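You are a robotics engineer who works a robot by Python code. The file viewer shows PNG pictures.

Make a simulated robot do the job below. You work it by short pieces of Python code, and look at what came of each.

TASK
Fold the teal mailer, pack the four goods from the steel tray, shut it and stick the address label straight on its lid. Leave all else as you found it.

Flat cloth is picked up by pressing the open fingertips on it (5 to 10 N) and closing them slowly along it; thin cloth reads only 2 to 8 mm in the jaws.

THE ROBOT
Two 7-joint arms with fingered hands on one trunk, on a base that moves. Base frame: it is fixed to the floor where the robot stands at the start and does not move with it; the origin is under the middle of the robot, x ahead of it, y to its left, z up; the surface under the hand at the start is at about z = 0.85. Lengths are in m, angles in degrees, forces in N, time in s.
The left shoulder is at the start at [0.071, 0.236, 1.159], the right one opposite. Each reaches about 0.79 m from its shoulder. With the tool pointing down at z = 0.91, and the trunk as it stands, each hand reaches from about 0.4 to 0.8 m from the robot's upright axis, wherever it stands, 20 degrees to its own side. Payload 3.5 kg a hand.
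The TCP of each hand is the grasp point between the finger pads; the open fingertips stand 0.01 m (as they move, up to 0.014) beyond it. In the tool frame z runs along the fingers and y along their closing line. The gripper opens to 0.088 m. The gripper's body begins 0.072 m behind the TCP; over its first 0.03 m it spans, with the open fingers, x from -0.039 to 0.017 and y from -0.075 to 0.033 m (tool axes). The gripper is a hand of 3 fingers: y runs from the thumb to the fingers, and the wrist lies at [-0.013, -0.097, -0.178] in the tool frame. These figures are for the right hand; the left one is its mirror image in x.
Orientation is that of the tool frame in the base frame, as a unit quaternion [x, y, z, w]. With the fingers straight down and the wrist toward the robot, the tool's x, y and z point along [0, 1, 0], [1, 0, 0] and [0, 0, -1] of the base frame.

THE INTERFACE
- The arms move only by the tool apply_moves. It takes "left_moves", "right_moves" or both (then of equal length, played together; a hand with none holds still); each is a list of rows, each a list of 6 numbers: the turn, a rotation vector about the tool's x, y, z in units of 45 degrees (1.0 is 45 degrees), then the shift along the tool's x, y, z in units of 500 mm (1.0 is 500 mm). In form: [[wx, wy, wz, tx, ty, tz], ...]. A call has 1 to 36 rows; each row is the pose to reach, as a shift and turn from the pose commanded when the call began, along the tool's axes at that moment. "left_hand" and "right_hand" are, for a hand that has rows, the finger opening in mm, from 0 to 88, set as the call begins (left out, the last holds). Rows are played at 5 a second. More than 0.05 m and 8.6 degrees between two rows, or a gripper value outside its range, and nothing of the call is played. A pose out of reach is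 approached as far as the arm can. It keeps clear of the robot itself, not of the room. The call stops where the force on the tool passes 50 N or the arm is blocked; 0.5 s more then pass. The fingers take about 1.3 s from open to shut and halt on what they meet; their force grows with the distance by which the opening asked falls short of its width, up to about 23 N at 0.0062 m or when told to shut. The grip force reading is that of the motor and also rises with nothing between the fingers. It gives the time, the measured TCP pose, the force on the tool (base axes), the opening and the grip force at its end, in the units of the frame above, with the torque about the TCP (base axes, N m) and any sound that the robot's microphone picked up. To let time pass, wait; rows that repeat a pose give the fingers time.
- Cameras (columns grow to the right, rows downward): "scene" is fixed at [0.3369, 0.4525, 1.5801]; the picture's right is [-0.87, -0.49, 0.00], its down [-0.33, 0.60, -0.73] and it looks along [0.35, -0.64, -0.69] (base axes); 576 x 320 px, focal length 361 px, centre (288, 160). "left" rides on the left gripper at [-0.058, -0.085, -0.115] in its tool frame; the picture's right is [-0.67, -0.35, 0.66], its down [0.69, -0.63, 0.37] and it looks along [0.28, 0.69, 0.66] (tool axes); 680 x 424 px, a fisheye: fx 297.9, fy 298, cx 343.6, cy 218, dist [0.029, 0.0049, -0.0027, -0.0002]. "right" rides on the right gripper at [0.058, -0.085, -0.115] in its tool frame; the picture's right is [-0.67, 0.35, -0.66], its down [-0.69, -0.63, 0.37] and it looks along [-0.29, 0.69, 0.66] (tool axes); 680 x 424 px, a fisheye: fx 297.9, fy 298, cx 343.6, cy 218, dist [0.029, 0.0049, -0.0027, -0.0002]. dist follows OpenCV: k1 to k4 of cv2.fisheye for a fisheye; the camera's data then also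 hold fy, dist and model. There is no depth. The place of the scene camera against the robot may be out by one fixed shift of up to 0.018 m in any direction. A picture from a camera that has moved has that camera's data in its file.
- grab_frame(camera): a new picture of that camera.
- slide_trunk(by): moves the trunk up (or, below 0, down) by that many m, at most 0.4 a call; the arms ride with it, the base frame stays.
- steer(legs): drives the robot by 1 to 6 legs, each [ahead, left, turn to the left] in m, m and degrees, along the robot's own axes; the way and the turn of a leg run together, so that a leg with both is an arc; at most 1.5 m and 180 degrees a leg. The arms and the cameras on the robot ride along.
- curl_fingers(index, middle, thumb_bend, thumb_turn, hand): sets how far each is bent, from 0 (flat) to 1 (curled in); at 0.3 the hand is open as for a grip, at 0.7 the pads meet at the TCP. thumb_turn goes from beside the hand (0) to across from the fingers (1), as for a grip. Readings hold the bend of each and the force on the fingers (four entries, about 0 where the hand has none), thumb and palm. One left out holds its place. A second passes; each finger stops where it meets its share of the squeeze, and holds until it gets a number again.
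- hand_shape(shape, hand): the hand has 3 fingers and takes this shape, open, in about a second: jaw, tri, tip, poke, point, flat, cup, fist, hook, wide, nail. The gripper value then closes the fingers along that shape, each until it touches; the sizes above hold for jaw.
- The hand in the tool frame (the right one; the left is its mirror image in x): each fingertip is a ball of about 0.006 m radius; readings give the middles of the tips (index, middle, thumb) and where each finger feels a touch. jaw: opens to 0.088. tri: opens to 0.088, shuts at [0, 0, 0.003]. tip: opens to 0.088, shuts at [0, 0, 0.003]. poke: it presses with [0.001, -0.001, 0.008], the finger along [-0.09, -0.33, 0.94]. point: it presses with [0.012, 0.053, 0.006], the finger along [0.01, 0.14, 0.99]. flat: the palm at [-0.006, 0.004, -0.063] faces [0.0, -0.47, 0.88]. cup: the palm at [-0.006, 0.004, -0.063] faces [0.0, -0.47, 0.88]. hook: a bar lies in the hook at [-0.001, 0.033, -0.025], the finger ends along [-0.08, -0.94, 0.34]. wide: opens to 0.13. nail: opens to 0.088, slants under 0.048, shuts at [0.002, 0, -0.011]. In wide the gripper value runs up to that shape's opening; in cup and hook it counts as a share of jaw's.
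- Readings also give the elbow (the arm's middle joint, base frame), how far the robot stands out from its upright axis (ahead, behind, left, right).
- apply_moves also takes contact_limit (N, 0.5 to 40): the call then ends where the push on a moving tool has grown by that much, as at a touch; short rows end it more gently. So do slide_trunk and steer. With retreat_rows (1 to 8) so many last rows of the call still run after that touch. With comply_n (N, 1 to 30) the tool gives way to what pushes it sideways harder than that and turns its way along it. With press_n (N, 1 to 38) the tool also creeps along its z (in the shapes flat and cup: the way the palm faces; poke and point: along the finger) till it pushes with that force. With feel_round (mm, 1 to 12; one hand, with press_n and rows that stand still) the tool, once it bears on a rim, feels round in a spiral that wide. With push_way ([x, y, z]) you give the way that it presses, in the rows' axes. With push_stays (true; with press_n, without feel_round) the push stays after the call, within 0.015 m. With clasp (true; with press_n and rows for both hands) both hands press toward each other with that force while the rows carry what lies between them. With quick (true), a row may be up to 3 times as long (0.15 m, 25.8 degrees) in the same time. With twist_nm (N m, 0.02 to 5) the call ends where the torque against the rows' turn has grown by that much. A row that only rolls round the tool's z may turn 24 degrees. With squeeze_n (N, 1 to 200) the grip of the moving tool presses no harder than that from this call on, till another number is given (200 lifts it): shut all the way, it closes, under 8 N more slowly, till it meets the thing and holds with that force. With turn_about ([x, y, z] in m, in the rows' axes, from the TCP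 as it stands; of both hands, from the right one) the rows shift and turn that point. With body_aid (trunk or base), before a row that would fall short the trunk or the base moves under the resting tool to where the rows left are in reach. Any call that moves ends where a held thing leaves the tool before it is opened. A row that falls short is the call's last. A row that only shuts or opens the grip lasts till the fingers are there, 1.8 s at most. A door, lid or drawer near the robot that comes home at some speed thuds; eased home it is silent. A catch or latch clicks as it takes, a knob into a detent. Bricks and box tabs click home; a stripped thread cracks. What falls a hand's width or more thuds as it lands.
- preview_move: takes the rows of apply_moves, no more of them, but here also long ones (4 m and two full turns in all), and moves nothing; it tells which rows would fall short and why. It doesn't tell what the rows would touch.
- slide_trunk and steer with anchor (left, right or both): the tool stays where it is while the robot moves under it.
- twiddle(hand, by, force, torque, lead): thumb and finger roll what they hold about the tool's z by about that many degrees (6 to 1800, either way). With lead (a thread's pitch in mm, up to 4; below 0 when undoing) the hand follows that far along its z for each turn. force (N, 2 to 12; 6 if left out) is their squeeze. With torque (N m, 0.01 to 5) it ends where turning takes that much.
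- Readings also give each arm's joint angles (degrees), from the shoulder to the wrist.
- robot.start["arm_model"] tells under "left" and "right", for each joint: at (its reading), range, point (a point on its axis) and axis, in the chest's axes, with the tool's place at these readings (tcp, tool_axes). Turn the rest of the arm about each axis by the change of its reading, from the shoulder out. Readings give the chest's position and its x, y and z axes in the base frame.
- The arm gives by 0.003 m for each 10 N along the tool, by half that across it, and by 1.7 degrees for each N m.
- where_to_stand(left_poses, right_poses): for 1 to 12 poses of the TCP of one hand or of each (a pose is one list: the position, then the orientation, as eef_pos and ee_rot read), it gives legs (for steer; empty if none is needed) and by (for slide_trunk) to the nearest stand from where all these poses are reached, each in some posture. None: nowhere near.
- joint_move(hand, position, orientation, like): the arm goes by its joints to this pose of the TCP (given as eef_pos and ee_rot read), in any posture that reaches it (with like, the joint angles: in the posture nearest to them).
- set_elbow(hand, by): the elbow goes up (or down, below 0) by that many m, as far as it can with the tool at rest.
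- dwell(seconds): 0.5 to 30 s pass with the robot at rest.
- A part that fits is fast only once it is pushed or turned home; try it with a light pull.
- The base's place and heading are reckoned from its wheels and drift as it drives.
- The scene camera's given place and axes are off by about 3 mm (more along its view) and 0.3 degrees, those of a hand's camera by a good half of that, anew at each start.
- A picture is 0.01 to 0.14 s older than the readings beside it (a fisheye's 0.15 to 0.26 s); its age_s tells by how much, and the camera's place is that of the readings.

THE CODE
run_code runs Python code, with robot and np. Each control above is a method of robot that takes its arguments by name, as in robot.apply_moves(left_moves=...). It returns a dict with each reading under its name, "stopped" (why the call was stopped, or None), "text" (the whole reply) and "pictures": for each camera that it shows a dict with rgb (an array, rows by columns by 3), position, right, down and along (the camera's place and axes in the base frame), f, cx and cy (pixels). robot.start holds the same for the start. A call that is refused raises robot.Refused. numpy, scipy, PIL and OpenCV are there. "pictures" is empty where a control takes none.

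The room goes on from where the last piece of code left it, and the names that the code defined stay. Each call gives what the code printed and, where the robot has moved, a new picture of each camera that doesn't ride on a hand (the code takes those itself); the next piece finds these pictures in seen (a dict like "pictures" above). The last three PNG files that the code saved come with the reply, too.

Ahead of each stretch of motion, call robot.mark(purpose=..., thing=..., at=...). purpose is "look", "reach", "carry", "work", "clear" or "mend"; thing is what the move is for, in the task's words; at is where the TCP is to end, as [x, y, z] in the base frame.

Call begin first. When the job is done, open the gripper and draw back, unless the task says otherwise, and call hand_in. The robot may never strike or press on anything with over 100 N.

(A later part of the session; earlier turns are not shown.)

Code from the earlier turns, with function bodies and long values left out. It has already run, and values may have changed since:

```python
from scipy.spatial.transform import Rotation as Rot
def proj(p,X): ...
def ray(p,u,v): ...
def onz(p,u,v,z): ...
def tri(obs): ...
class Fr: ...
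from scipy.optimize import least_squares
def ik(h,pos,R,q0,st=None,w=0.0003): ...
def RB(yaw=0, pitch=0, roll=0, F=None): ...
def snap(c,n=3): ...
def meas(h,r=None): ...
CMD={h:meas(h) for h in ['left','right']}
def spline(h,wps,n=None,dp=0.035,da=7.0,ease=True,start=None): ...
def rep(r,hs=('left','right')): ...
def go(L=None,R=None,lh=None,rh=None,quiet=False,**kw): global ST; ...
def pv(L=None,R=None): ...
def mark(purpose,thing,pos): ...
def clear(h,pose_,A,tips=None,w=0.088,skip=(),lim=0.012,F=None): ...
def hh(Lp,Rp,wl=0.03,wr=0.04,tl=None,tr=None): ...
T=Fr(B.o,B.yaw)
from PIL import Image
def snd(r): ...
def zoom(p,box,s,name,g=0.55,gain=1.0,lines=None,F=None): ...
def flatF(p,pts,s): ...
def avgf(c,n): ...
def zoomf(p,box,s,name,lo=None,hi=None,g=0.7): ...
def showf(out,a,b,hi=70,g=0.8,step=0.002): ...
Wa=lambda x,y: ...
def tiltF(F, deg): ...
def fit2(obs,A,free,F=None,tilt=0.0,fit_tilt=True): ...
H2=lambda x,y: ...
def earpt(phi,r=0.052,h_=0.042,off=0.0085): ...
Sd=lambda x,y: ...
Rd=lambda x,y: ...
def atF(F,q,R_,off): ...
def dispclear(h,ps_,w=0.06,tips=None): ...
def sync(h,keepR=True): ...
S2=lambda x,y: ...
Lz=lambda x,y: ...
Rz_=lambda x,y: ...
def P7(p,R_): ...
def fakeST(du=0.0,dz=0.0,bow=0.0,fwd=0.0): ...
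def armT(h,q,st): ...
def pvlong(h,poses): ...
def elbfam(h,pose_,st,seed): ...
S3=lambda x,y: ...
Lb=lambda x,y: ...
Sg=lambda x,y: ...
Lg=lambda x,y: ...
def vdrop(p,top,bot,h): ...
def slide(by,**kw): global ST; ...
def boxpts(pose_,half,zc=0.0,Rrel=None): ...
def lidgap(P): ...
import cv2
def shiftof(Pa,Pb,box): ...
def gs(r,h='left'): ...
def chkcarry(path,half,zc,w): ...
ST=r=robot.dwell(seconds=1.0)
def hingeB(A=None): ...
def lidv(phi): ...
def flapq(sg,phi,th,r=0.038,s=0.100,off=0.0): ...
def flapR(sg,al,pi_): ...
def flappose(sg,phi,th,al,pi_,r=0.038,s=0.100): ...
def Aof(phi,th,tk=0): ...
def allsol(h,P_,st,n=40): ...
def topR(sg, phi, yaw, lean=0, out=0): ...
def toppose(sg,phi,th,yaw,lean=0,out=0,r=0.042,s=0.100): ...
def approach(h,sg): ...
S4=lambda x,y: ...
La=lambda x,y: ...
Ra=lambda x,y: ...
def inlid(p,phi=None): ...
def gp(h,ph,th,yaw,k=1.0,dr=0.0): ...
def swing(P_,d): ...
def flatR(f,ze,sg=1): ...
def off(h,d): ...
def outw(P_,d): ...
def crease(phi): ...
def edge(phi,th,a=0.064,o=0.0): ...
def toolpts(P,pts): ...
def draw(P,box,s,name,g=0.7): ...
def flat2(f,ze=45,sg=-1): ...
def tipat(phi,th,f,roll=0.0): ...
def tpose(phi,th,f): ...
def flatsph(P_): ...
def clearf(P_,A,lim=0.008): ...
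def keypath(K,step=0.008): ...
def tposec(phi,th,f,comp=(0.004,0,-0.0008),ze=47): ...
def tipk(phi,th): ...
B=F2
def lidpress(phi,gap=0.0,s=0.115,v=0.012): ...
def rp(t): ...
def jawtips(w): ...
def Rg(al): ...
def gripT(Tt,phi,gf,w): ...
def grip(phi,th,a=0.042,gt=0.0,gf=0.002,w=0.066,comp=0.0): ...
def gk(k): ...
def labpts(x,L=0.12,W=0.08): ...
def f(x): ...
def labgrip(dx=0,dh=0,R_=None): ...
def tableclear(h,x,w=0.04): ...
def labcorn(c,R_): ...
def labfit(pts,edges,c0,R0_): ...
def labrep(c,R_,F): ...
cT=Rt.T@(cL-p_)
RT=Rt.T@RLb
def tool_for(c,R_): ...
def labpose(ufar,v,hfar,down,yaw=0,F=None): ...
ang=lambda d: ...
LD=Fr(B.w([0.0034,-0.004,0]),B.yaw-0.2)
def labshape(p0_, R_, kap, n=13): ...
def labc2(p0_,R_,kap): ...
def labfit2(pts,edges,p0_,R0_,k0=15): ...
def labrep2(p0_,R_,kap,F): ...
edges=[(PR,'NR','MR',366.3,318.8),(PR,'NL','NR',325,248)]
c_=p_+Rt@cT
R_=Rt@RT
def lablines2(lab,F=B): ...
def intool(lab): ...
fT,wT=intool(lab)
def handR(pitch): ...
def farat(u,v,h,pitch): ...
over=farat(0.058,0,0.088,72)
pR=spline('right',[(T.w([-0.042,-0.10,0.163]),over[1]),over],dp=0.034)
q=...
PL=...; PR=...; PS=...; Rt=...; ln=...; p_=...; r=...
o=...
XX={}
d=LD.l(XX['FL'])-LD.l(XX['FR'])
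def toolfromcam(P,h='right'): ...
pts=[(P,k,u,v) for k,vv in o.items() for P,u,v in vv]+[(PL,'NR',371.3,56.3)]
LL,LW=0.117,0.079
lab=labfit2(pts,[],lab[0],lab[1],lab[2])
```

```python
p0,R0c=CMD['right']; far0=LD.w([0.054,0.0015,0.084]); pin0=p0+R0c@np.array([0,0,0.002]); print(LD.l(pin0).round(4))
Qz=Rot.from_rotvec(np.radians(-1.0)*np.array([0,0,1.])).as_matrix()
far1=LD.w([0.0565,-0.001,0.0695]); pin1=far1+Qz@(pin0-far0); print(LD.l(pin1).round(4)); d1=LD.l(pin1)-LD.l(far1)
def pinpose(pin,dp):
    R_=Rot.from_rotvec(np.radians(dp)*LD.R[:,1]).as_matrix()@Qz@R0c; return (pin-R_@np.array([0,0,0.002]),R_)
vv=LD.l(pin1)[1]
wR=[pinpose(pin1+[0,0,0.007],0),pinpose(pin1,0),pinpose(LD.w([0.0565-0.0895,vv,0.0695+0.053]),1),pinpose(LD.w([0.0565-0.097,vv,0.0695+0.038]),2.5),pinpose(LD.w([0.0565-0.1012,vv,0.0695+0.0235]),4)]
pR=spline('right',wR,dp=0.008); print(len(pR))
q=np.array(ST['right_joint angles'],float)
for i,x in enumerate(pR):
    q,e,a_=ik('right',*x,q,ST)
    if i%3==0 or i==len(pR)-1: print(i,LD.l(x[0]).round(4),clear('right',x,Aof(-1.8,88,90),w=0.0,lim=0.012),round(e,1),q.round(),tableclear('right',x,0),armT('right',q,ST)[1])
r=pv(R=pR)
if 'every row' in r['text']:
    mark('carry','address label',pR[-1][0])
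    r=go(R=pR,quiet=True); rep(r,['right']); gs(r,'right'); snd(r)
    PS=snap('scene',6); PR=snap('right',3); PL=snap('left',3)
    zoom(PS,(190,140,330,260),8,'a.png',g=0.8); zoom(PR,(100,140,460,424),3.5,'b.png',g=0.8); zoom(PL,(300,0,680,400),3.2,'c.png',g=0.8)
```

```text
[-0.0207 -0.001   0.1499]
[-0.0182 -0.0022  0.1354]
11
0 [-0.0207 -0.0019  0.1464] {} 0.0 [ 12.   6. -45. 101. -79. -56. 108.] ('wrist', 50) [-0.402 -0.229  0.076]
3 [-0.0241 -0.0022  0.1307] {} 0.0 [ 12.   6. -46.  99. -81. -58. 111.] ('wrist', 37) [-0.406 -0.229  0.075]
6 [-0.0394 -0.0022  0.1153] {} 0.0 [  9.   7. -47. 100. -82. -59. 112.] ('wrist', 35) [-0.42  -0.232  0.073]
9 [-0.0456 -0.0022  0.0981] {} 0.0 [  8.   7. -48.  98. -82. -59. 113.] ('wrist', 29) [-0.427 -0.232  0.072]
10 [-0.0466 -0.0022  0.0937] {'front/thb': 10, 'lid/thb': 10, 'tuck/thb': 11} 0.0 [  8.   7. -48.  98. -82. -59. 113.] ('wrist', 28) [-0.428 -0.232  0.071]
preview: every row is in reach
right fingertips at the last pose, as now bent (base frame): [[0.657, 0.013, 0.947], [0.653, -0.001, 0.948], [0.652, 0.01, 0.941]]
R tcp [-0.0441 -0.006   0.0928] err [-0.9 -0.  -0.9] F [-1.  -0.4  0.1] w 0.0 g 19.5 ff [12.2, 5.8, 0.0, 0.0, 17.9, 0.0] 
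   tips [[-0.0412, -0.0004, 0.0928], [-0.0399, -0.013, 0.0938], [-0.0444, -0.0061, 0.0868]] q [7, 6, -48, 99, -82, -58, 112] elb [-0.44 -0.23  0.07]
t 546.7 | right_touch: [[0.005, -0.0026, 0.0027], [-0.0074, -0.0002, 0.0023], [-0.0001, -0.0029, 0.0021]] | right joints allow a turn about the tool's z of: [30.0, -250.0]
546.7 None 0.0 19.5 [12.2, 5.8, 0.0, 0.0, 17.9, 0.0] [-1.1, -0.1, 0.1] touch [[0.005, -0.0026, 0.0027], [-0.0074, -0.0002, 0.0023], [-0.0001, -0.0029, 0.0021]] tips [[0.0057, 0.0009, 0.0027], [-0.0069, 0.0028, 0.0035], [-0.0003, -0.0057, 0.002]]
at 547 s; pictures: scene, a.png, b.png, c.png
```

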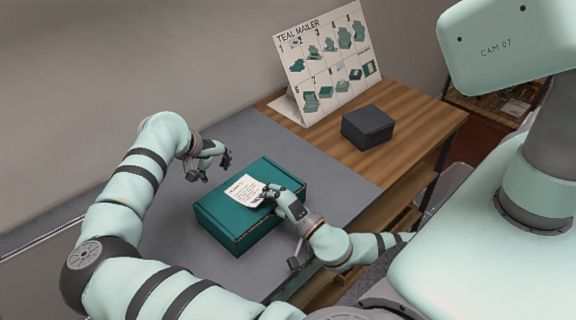

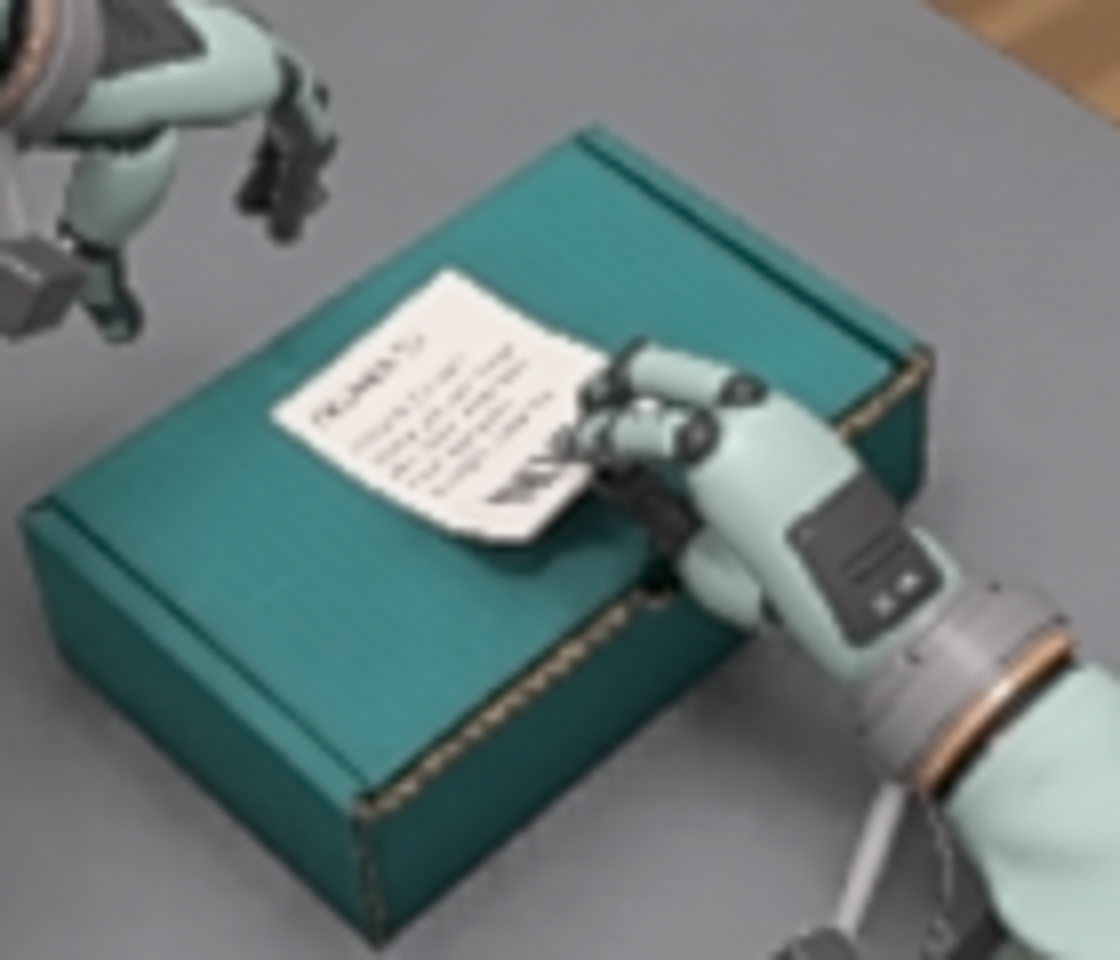

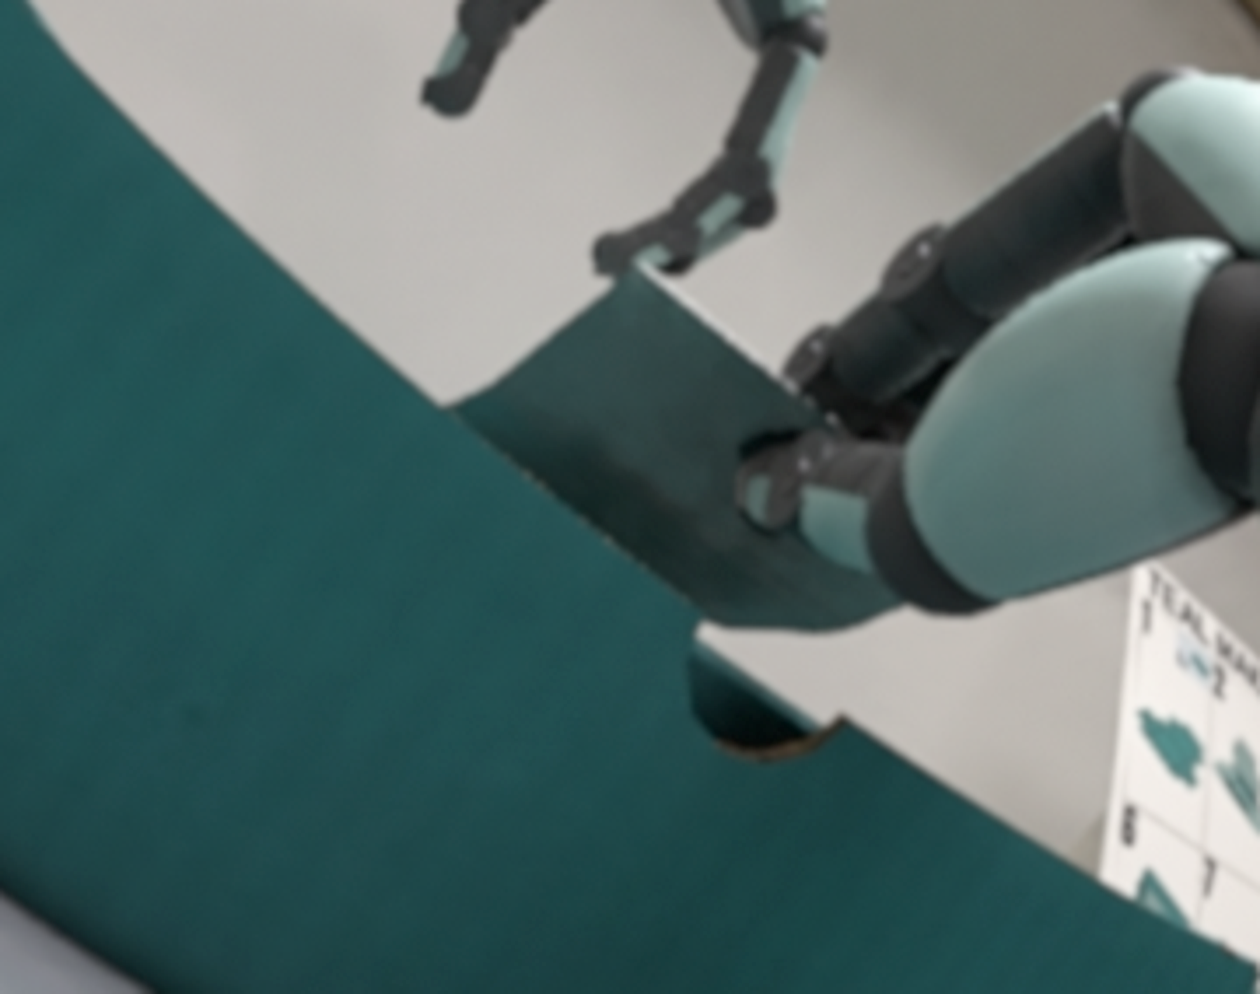

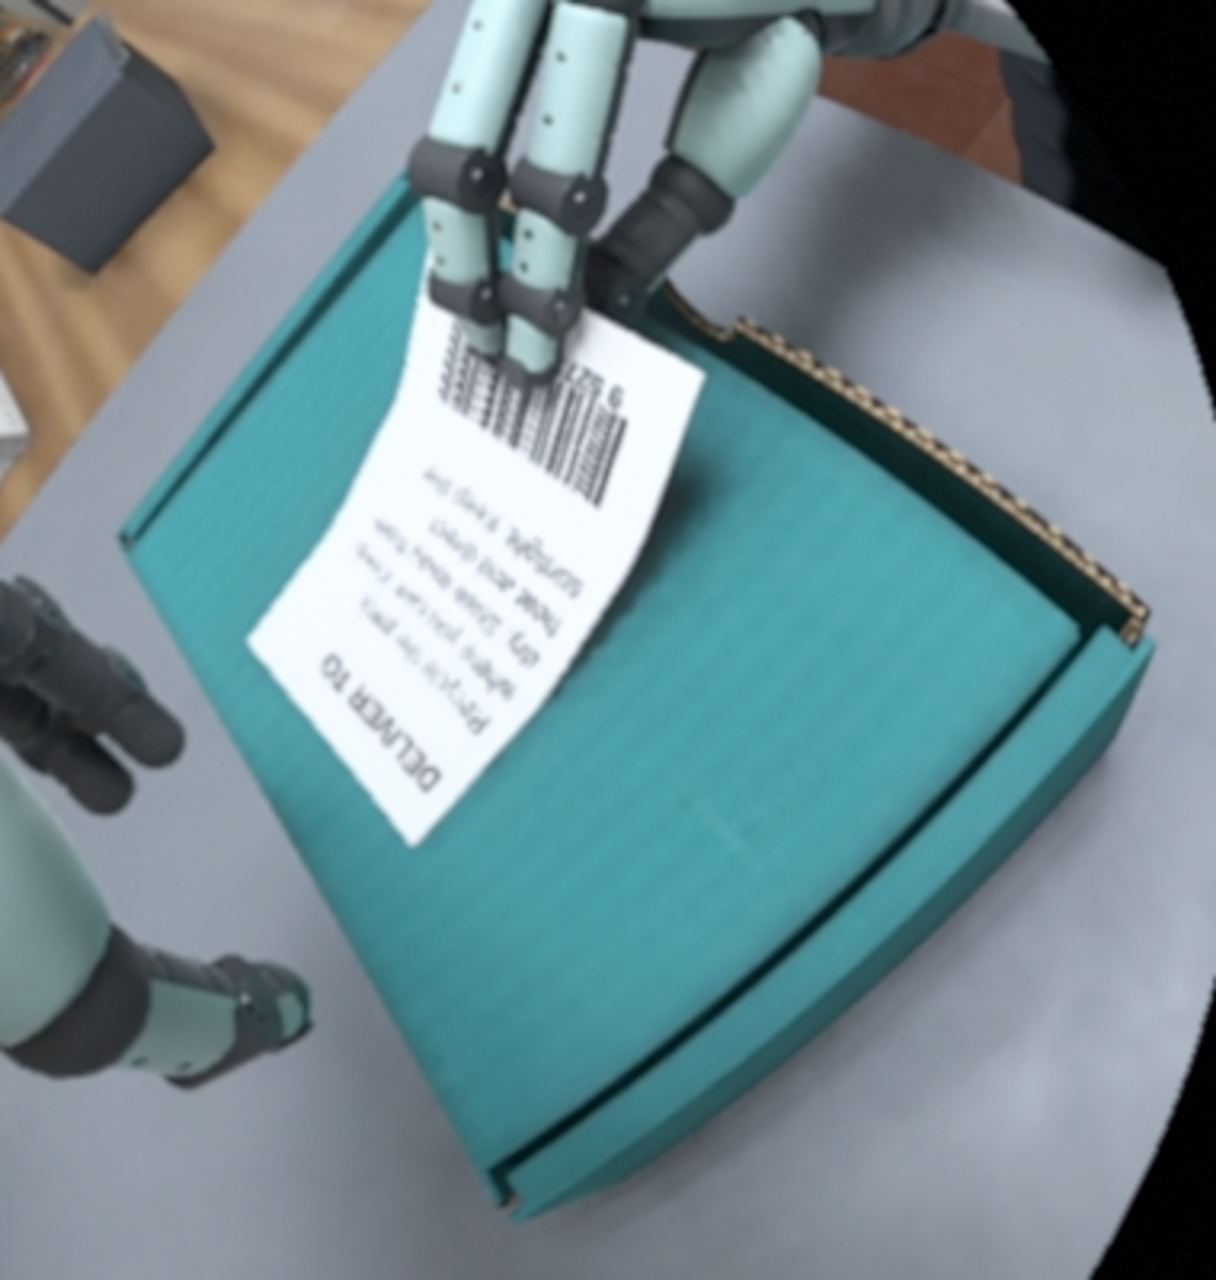

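```python
def onlid(P,u,v,dh=0.0):
    d=LD.R.T@ray(P,u-0.5,v-0.5); o_=LD.l(P['position']); sl=0.0315; t=(0.0677+dh+sl*o_[0]-o_[2])/(d[2]-sl*d[0]); return (o_+t*d)
def rectlid(P,res=0.0002,ur=(-0.09,0.09),vr=(-0.125,0.125)):
    us=np.arange(ur[1],ur[0],-res); vs=np.arange(vr[1],vr[0],-res); U,V=np.meshgrid(us,vs,indexing='ij')
    X=LD.w(np.stack([U.ravel(),V.ravel(),0.0677+0.0315*U.ravel()],1)); uv=proj(P,X).astype(np.float32)
    im=cv2.remap(P['rgb'],uv[:,0].reshape(U.shape),uv[:,1].reshape(U.shape),cv2.INTER_CUBIC); return im,us,vs
import cv2
for nm,P,pts in (('left',PL,{'FL':(429.1,265),'FR':(376.6,200),'L2':(470.3,218.8),'R2':(404.7,162.5),'lidFL':(636.9,196.9),'lidBR':(339.7,170.3),'lidBL':(453.1,366.3)}),('scene',PS,{'FL':(223.75,191.6),'FR':(245.9,173.3)})):
    Q={k:onlid(P,*v,0.0005 if k[0]!='l' else 0) for k,v in pts.items()}; print(nm,{k:v[:2].round(4).tolist() for k,v in Q.items()})
    d=Q['FL']-Q['FR']; print(' far edge yaw',np.degrees(np.arctan2(-d[0],d[1])).round(2),'width',np.linalg.norm(d).round(4))
    if 'lidBL' in Q:
        d=Q['lidBL']-Q['lidBR']; print(' hinge yaw',np.degrees(np.arctan2(-d[0],d[1])).round(2)); d=Q['lidBL']-Q['lidFL']; print(' lid left edge yaw',np.degrees(np.arctan2(d[1],d[0])).round(2))
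print('NL',LD.l(tri([(PL,520.1,116.7),(PR,100+637/3.5-0.5,140+260/3.5-0.5),(PS,255.75,207.4)])[0]).round(4))
im,us,vs=rectlid(PL); Image.fromarray(im).save('a.png'); im,us,vs=rectlid(PS); Image.fromarray(im).save('b.png')
```

```text
left {'FL': [0.0481, 0.0394], 'FR': [0.0544, -0.0398], 'L2': [0.0067, 0.0359], 'R2': [0.0151, -0.0444], 'lidFL': [-0.0723, 0.1029], 'lidBR': [0.0701, -0.1092], 'lidBL': [0.0701, 0.1046]}
 far edge yaw 4.54 width 0.0795
 hinge yaw 0.0
 lid left edge yaw 0.67
scene {'FL': [0.0519, 0.0426], 'FR': [0.0595, -0.036]}
 far edge yaw 5.5 width 0.079
NL [-0.059   0.0356  0.0973]
at 547 s; pictures: a.png, b.png
```

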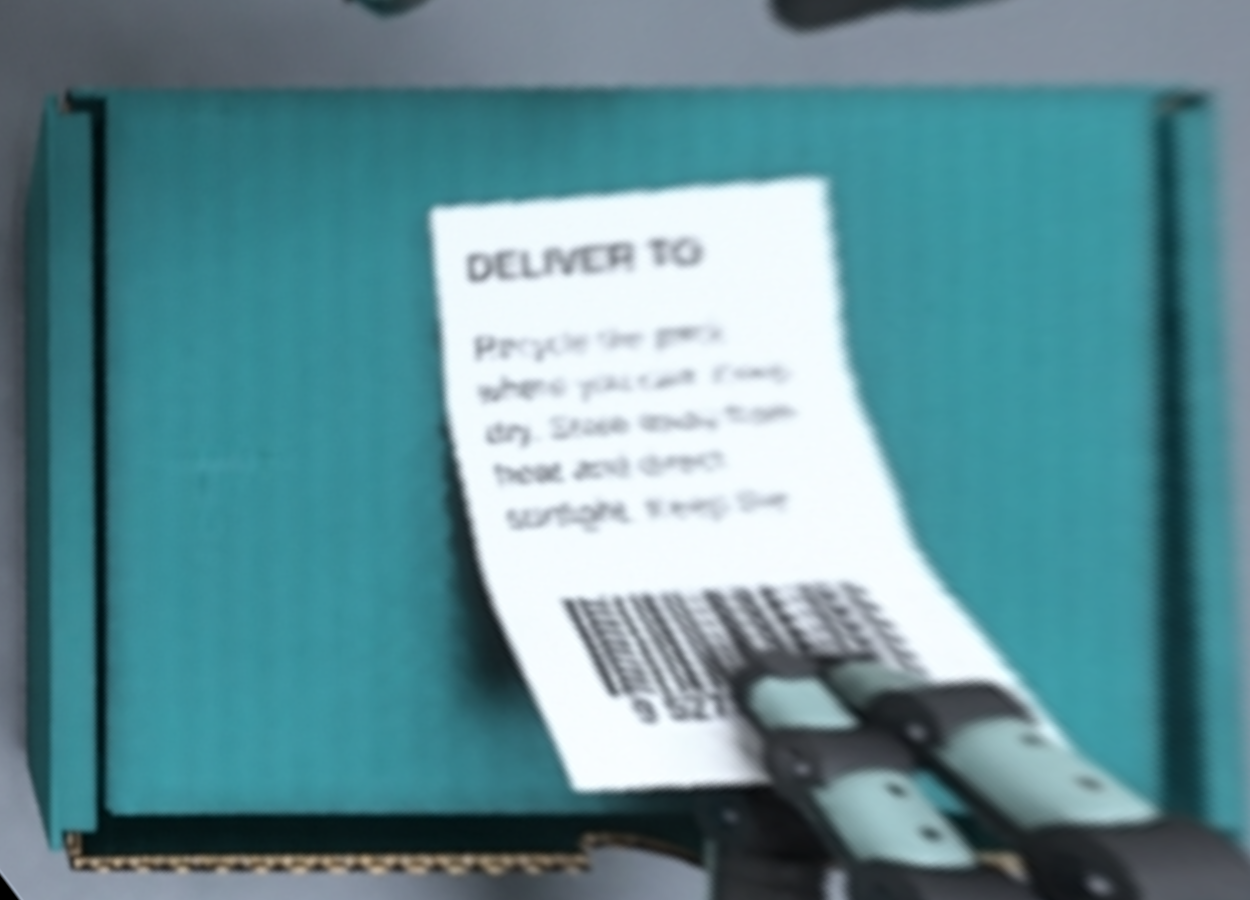

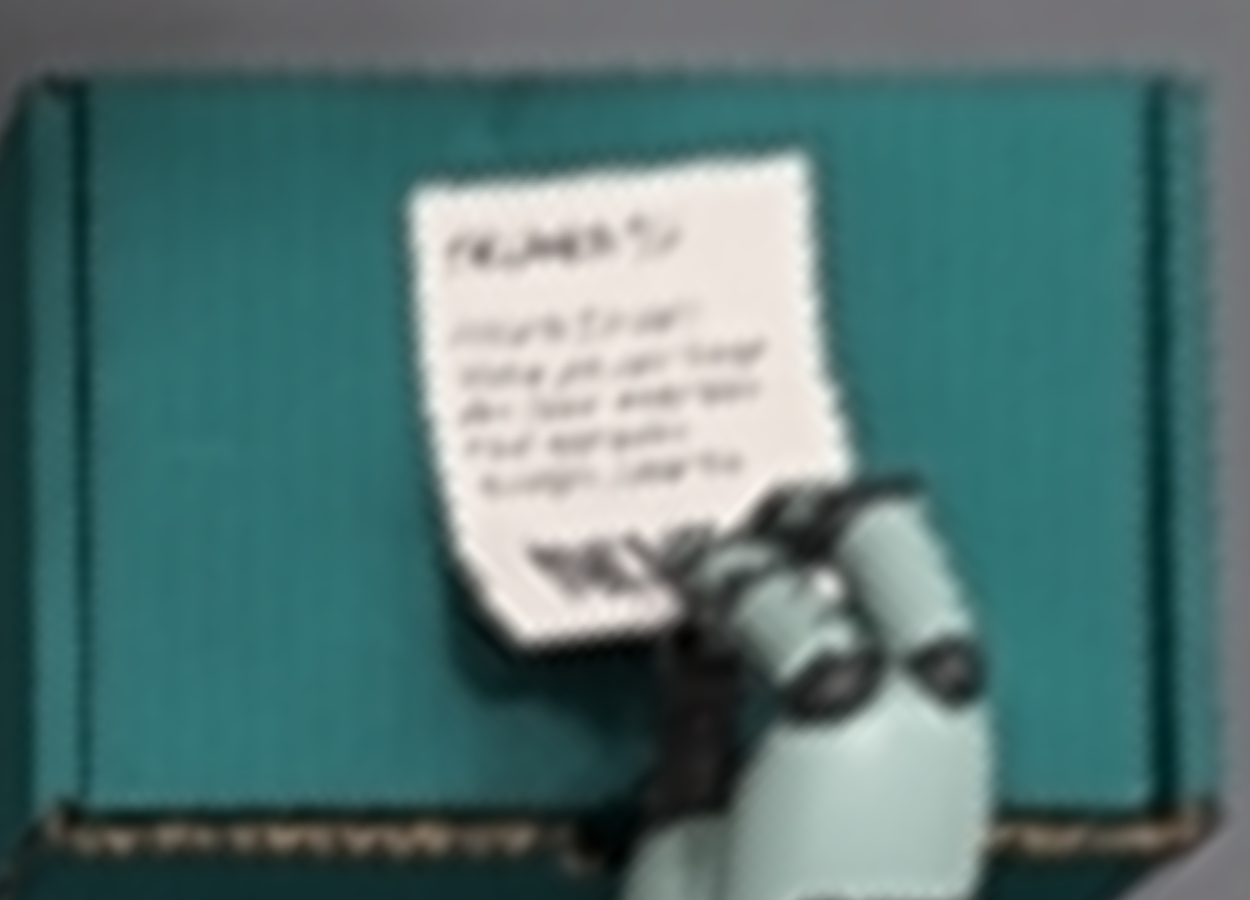

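```python
p0,R0c=CMD['right']; piv=LD.w([0.051,0.0,0.0695]); rowsR=[]
for t in (0.2,0.45,0.7,0.9,1.0):
    Q=Rot.from_rotvec(np.radians(-4.5*t)*np.array([0,0,1.])).as_matrix(); rowsR.append((piv+Q@(p0-piv)+LD.R@np.array([0.0055,-0.0018,0])*t,Q@R0c))
print(LD.l(rowsR[-1][0]).round(4),clear('right',rowsR[-1],Aof(-1.8,88,90),w=0.0,lim=0.012),tableclear('right',rowsR[-1],0))
r=pv(R=rowsR)
if 'every row' in r['text']:
    mark('mend','address label',rowsR[-1][0])
    r=go(R=rowsR,quiet=True,contact_limit=4); rep(r,['right']); gs(r,'right'); snd(r)
    PS=snap('scene',6); PR=snap('right',3); PL=snap('left',3)
    im,us,vs=rectlid(PL); Image.fromarray(im).save('a.png'); im,us,vs=rectlid(PS); Image.fromarray(im).save('b.png'); zoom(PR,(100,140,460,424),3.5,'c.png',g=0.8)
```

```text
[-0.0409  0.0037  0.0937] {'front/thb': 11, 'lid/thb': 10} ('wrist', 25)
preview: every row is in reach
right fingertips at the last pose, as now bent (base frame): [[0.664, 0.017, 0.946], [0.661, 0.006, 0.948], [0.659, 0.014, 0.941]]
R tcp [-0.0372  0.0007  0.0941] err [0.3 0.9 0.4] F [-0.1  0.3  0. ] w 0.0 g 19.9 ff [11.6, 7.0, 0.0, 0.1, 18.7, 0.0] 
   tips [[-0.0338, 0.0061, 0.0941], [-0.035, -0.009, 0.0954], [-0.0384, 0.001, 0.0895]] q [8, 2, -47, 95, -83, -62, 111] elb [-0.44 -0.21  0.07]
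t 548.2 | right_touch: [[0.0048, -0.0018, 0.0014], [-0.0101, 0.0003, 0.0023], [-0.0002, -0.0014, 0.0027]] | right joints allow a turn about the tool's z of: [20.0, -290.0]
548.2 None 0.0 19.9 [11.6, 7.0, 0.0, 0.1, 18.7, 0.0] [0.0, 0.3, 0.0] touch [[0.0048, -0.0018, 0.0014], [-0.0101, 0.0003, 0.0023], [-0.0002, -0.0014, 0.0027]] tips [[0.0057, 0.0009, 0.0027], [-0.0094, 0.0027, 0.0023], [0.0, -0.0047, 0.0007]]
at 548 s; pictures: scene, a.png, b.png, c.png
```

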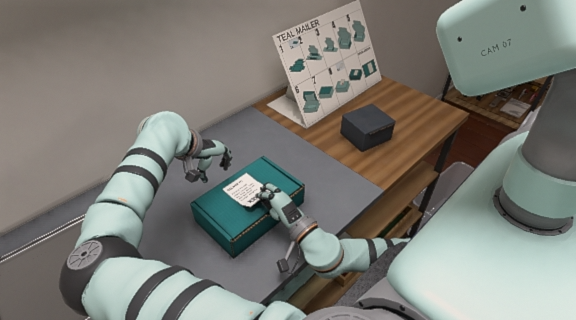

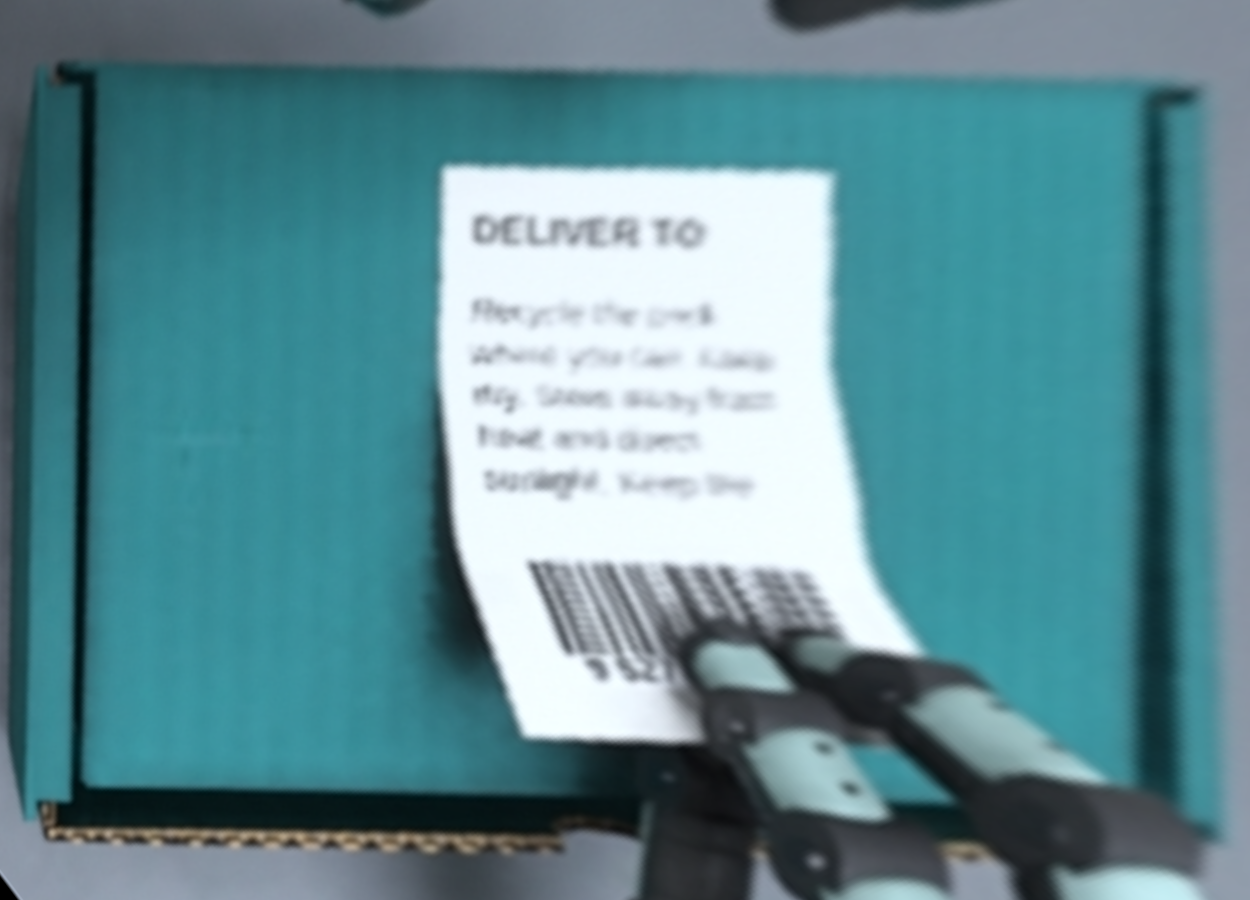

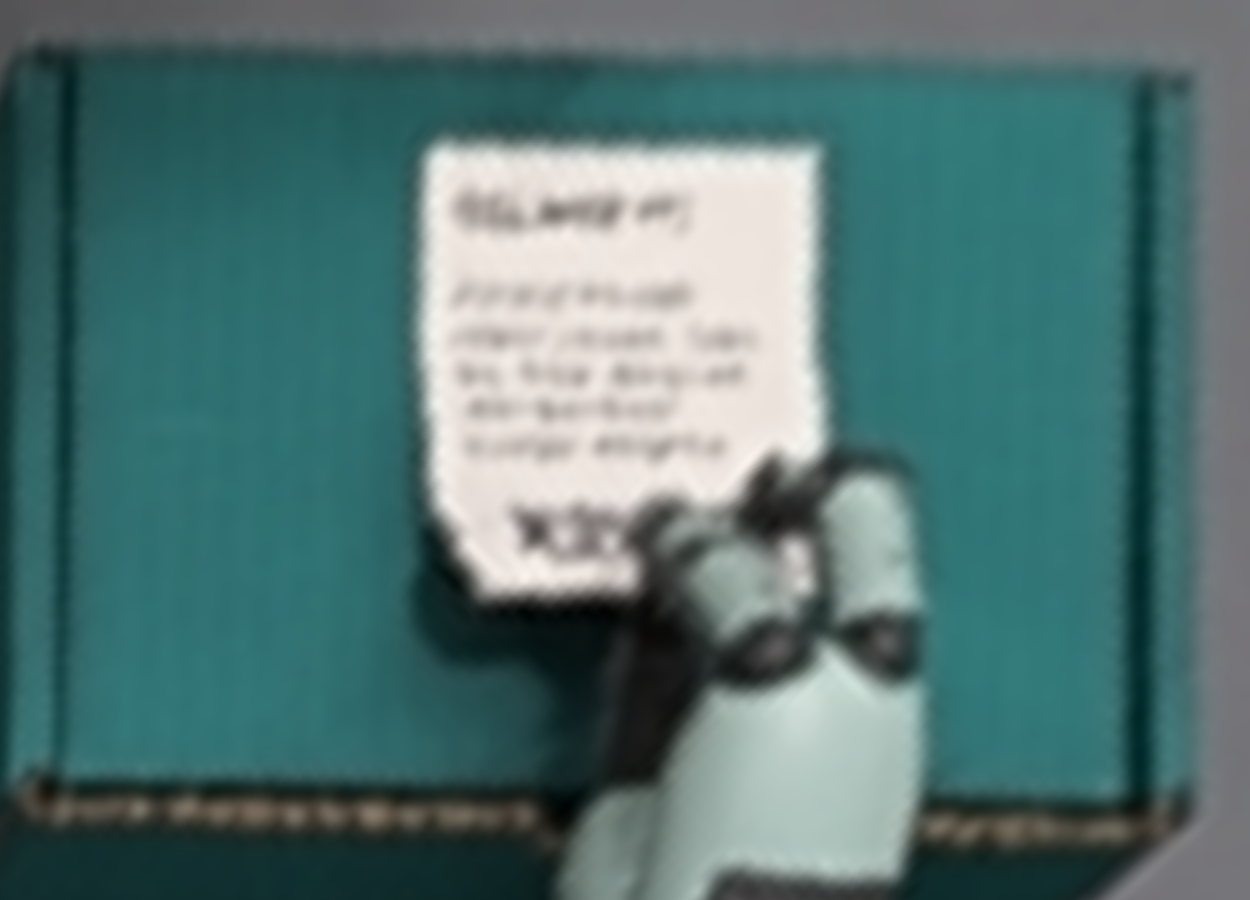

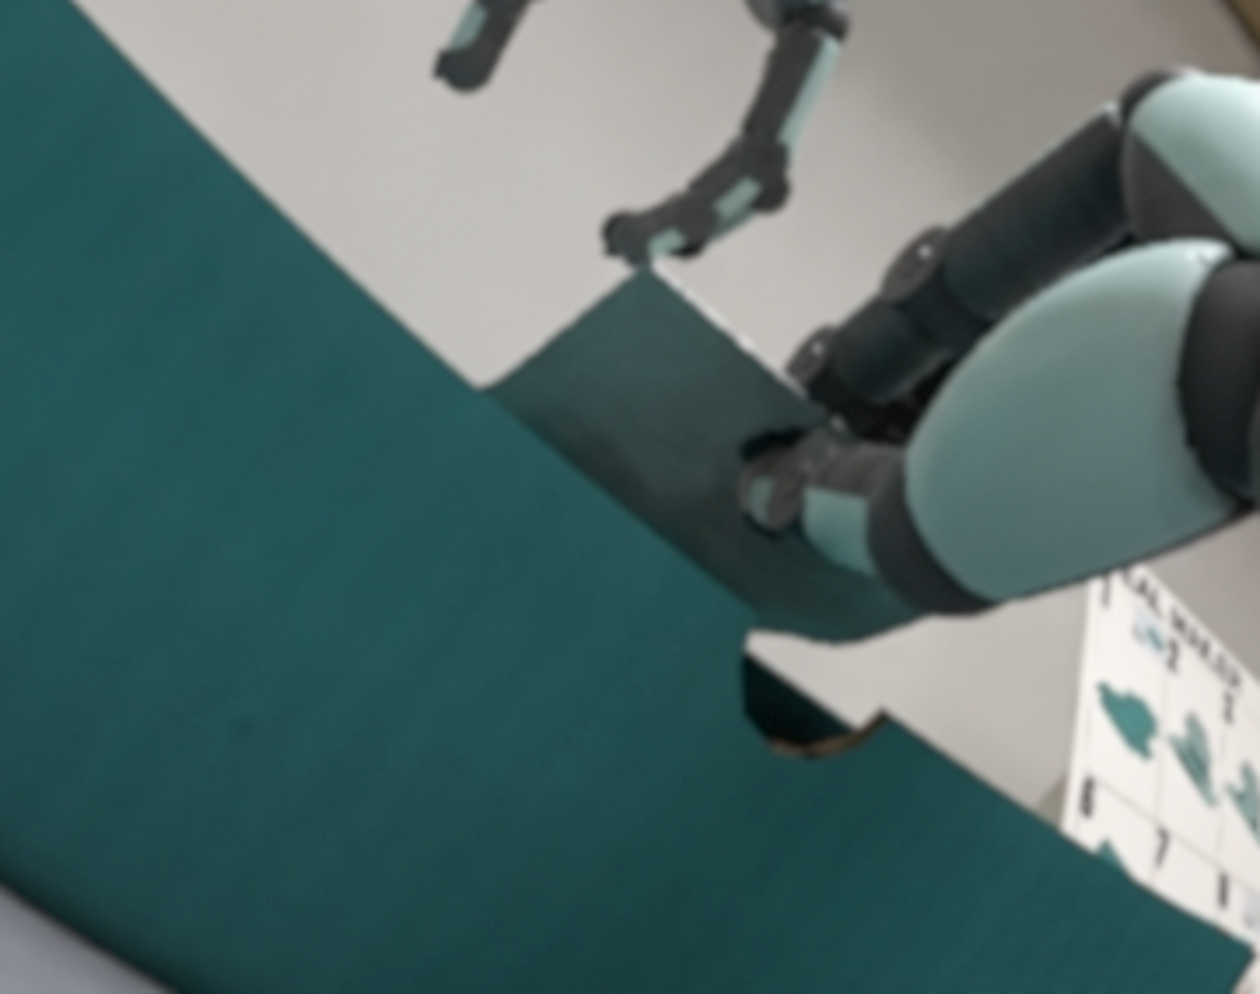

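```python
LD0=LD; LD=Fr(LD0.w([0.0035,0.0015,0]),LD0.yaw-1.0); B=Fr(LD.w([-0.0034,0.004,0]),LD.yaw+0.2)
RLp=RB(-90,1.7,2.5,F=LD); tl=np.array(ST['left_fingertips']); print(tl.tolist(),(tl@(LD.R.T@RLp).T).round(4).tolist())
def hlid(u): return 0.0677+0.0315*u
def dab(u,gap,v=-0.003): return (LD.w([u,v,hlid(u)+0.0062+0.003+gap]),RLp)
pL=spline('left',[(LD.w([0.040,0.008,0.105]),RLp),dab(0.033,0.006)],dp=0.02)
q=np.array(ST['left_joint angles'],float)
for x in pL: q,e,a_=ik('left',*x,q,ST)
print(len(pL),q.round(),round(e,1),hh(pL[-1],CMD['right'],0.044,0.0))
r=pv(L=pL+[dab(0.033,-0.005)])
if 'every row' in r['text']:
    mark('reach','address label',pL[-1][0])
    r=go(L=pL,quiet=True)
    mark('work','address label: press it on',dab(0.033,0)[0])
    r=go(L=[dab(0.033,g) for g in (0.002,-0.001,-0.0035,-0.006)],quiet=True,contact_limit=8); rep(r); gs(r,'left'); snd(r)
    PS=snap('scene',6); PL=snap('left',3)
    im,us,vs=rectlid(PL); Image.fromarray(im).save('a.png'); im,us,vs=rectlid(PS); Image.fromarray(im).save('b.png')
```

```text
[[-0.0042, 0.0274, 0.004], [0.0086, 0.0271, 0.003], [0.0001, -0.0278, 0.0024]] [[-0.004, -0.0275, -0.0034], [0.0087, -0.0272, -0.0018], [0.0002, 0.0277, -0.0032]]
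6 [ 73.  27. -67.  64. 119. -64. -34.] 0.0 (59, 'f0b', 'f1tip')
preview: every row is in reach
left fingertips at the last pose, as now bent (base frame): [[0.72, -0.035, 0.921], [0.734, -0.039, 0.922], [0.74, 0.018, 0.921]]
L tcp [ 0.0353 -0.0049  0.0794] err [0. 0. 0.] F [-0.3 -0.4  2.5] w 0.0442 g 0.1 ff [0.1, 0.1, 0.0, 0.0, 2.0, 0.0] 
   tips [[0.031, -0.0324, 0.076], [0.0438, -0.0321, 0.0775], [0.0358, 0.0232, 0.0766]] q [72, 28, -66, 65, 118, -65, -34] elb [-0.16  0.29  0.29]
R tcp [-0.0408 -0.002   0.0941] err [0.3 0.5 0.4] F [ 0.   0.2 -0.6] w 0.0 g 20.0 ff [12.0, 5.8, 0.0, 0.1, 17.8, 0.0] 
   tips [[-0.0363, 0.0033, 0.0954], [-0.0385, -0.0113, 0.0961], [-0.041, -0.0022, 0.0887]] q [8, 2, -47, 95, -83, -62, 111] elb [-0.44 -0.22  0.07]
t 551.0 | left_touch: [-, -, [-0.0037, -0.0318, 0.0104]] | right_touch: [[0.005, -0.0006, 0.0034], [-0.0085, 0.0, 0.0016], [0.0, -0.0012, 0.0022]] | left joints allow a turn about the tool's z of: [30.0, -150.0] | stopped in row 4 (left hand): the force on the tool changed by as much as was asked; the commanded pose now lies on the row's line, as far along as the tool got
551.0 stopped in row 4 (left hand): the force on the tool changed by as much as was asked; the commanded pose now lies on the row's line, as far along as the tool got 0.0442 0.1 [0.1, 0.1, 0.0, 0.0, 2.0, 0.0] [-0.4, -0.3, 2.5] touch [None, None, [-0.0037, -0.0318, 0.0104]] tips [[-0.0042, 0.0274, 0.004], [0.0086, 0.0271, 0.003], [0.0002, -0.0282, 0.002]]
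EXTRA ["stopped in row 4 (left hand): the force on the tool changed by as much as was asked; the commanded pose now lies on the row's line, as far along as the tool got"]
at 551 s; pictures: scene, a.png, b.png
```

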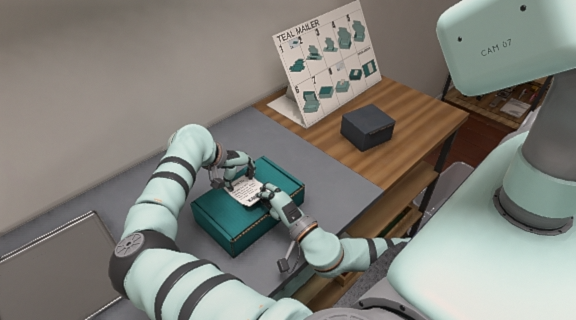

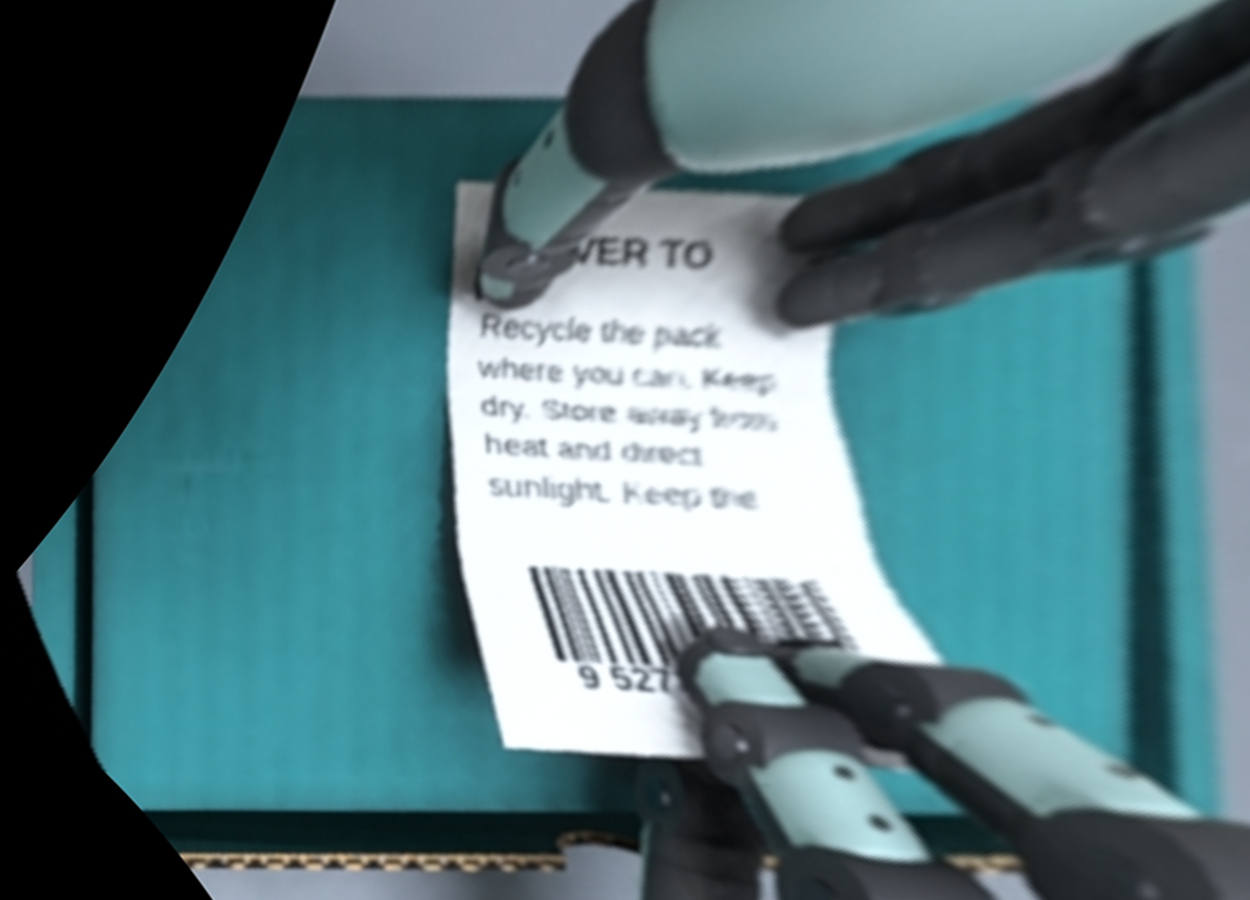

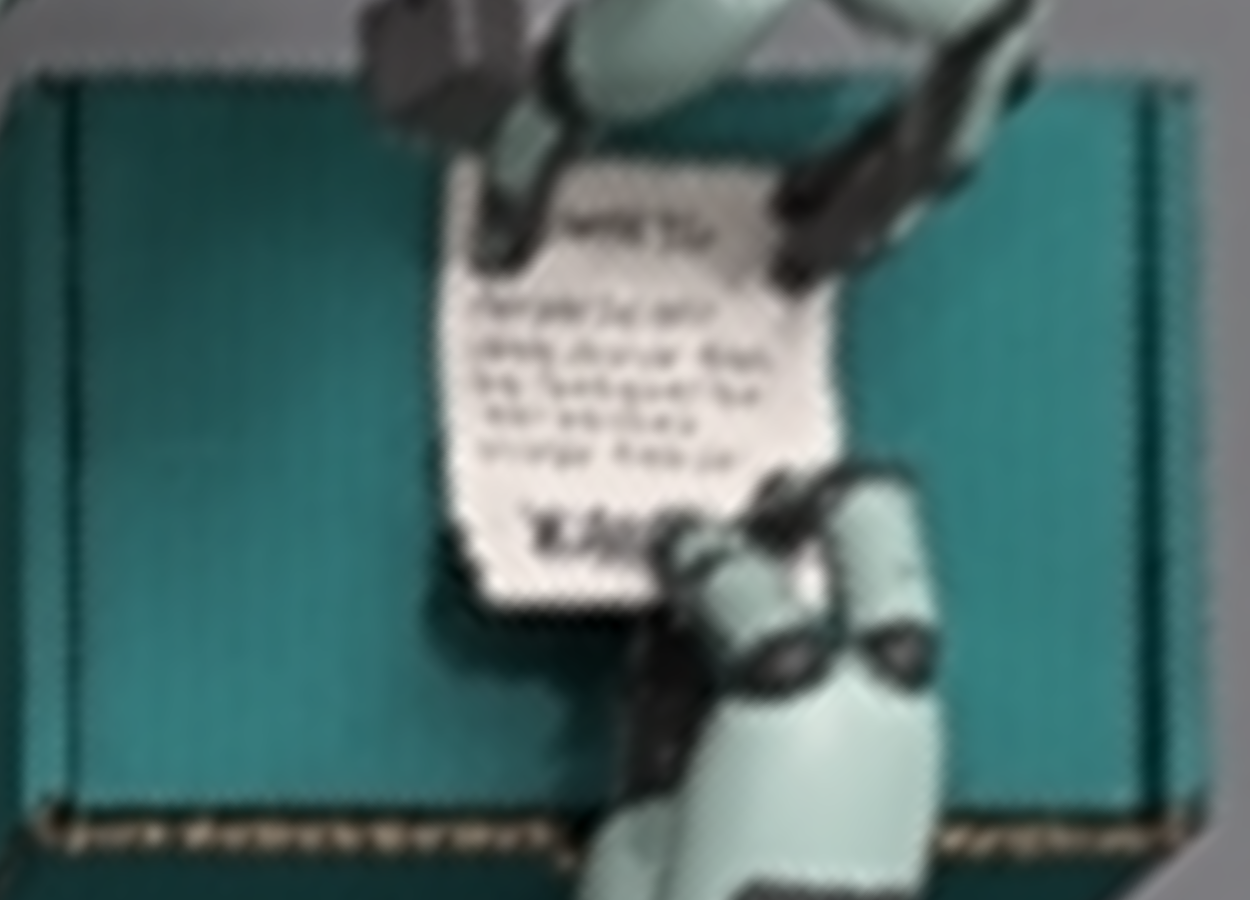

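```python
pl_,Rl_=meas('left'); piv=pl_+Rl_@np.array(ST['left_touch'][2]); print(LD.l(piv).round(4))
p0,R0c=CMD['right']; rowsR=[]
for t in (0.35,0.75,1.0):
    Q=Rot.from_rotvec(np.radians(2.3*t)*np.array([0,0,1.])).as_matrix(); rowsR.append((piv+Q@(p0-piv),Q@R0c))
mark('mend','address label',rowsR[-1][0])
r=go(R=rowsR,quiet=True,contact_limit=4); rep(r); gs(r,'right'); snd(r)
PS=snap('scene',6); PL=snap('left',3)
im,us,vs=rectlid(PL); Image.fromarray(im).save('a.png'); im,us,vs=rectlid(PS); Image.fromarray(im).save('b.png')
```

```text
[0.0287 0.0307 0.068 ]
L tcp [ 0.0352 -0.0047  0.0793] err [-0.1  0.2 -0.1] F [-0.4 -1.1  1.4] w 0.0445 g 0.1 ff [0.0, 0.0, 0.0, 0.1, 1.6, 0.0] 
   tips [[0.0309, -0.0322, 0.0759], [0.0437, -0.032, 0.0774], [0.0357, 0.0245, 0.0766]] q [72, 28, -66, 65, 118, -65, -34] elb [-0.16  0.29  0.29]
R tcp [-0.0393 -0.0053  0.0925] err [ 0.6  0.1 -1.2] F [-0.4  0.3  0.9] w 0.0 g 20.3 ff [11.9, 5.8, 0.1, 0.1, 18.1, 0.0] 
   tips [[-0.035, 0.0001, 0.0938], [-0.0366, -0.0145, 0.0945], [-0.0396, -0.0042, 0.0868]] q [8, 4, -47, 97, -82, -60, 111] elb [-0.44 -0.22  0.07]
t 552.0 | left_touch: [-, -, [-0.0035, -0.0316, 0.0096]] | right_touch: [[0.0048, -0.0007, 0.0038], [-0.008, -0.0011, 0.0018], [0.0014, -0.002, 0.0027]] | right joints allow a turn about the tool's z of: [20.0, -270.0]
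552.0 None 0.0 20.3 [11.9, 5.8, 0.1, 0.1, 18.1, 0.0] [-0.3, 0.4, 0.9] touch [[0.0048, -0.0007, 0.0038], [-0.008, -0.0011, 0.0018], [0.0014, -0.002, 0.0027]] tips [[0.0056, 0.0026, 0.0033], [-0.0091, 0.0032, 0.0019], [0.0009, -0.0054, 0.0019]]
at 552 s; pictures: scene, a.png, b.png
```

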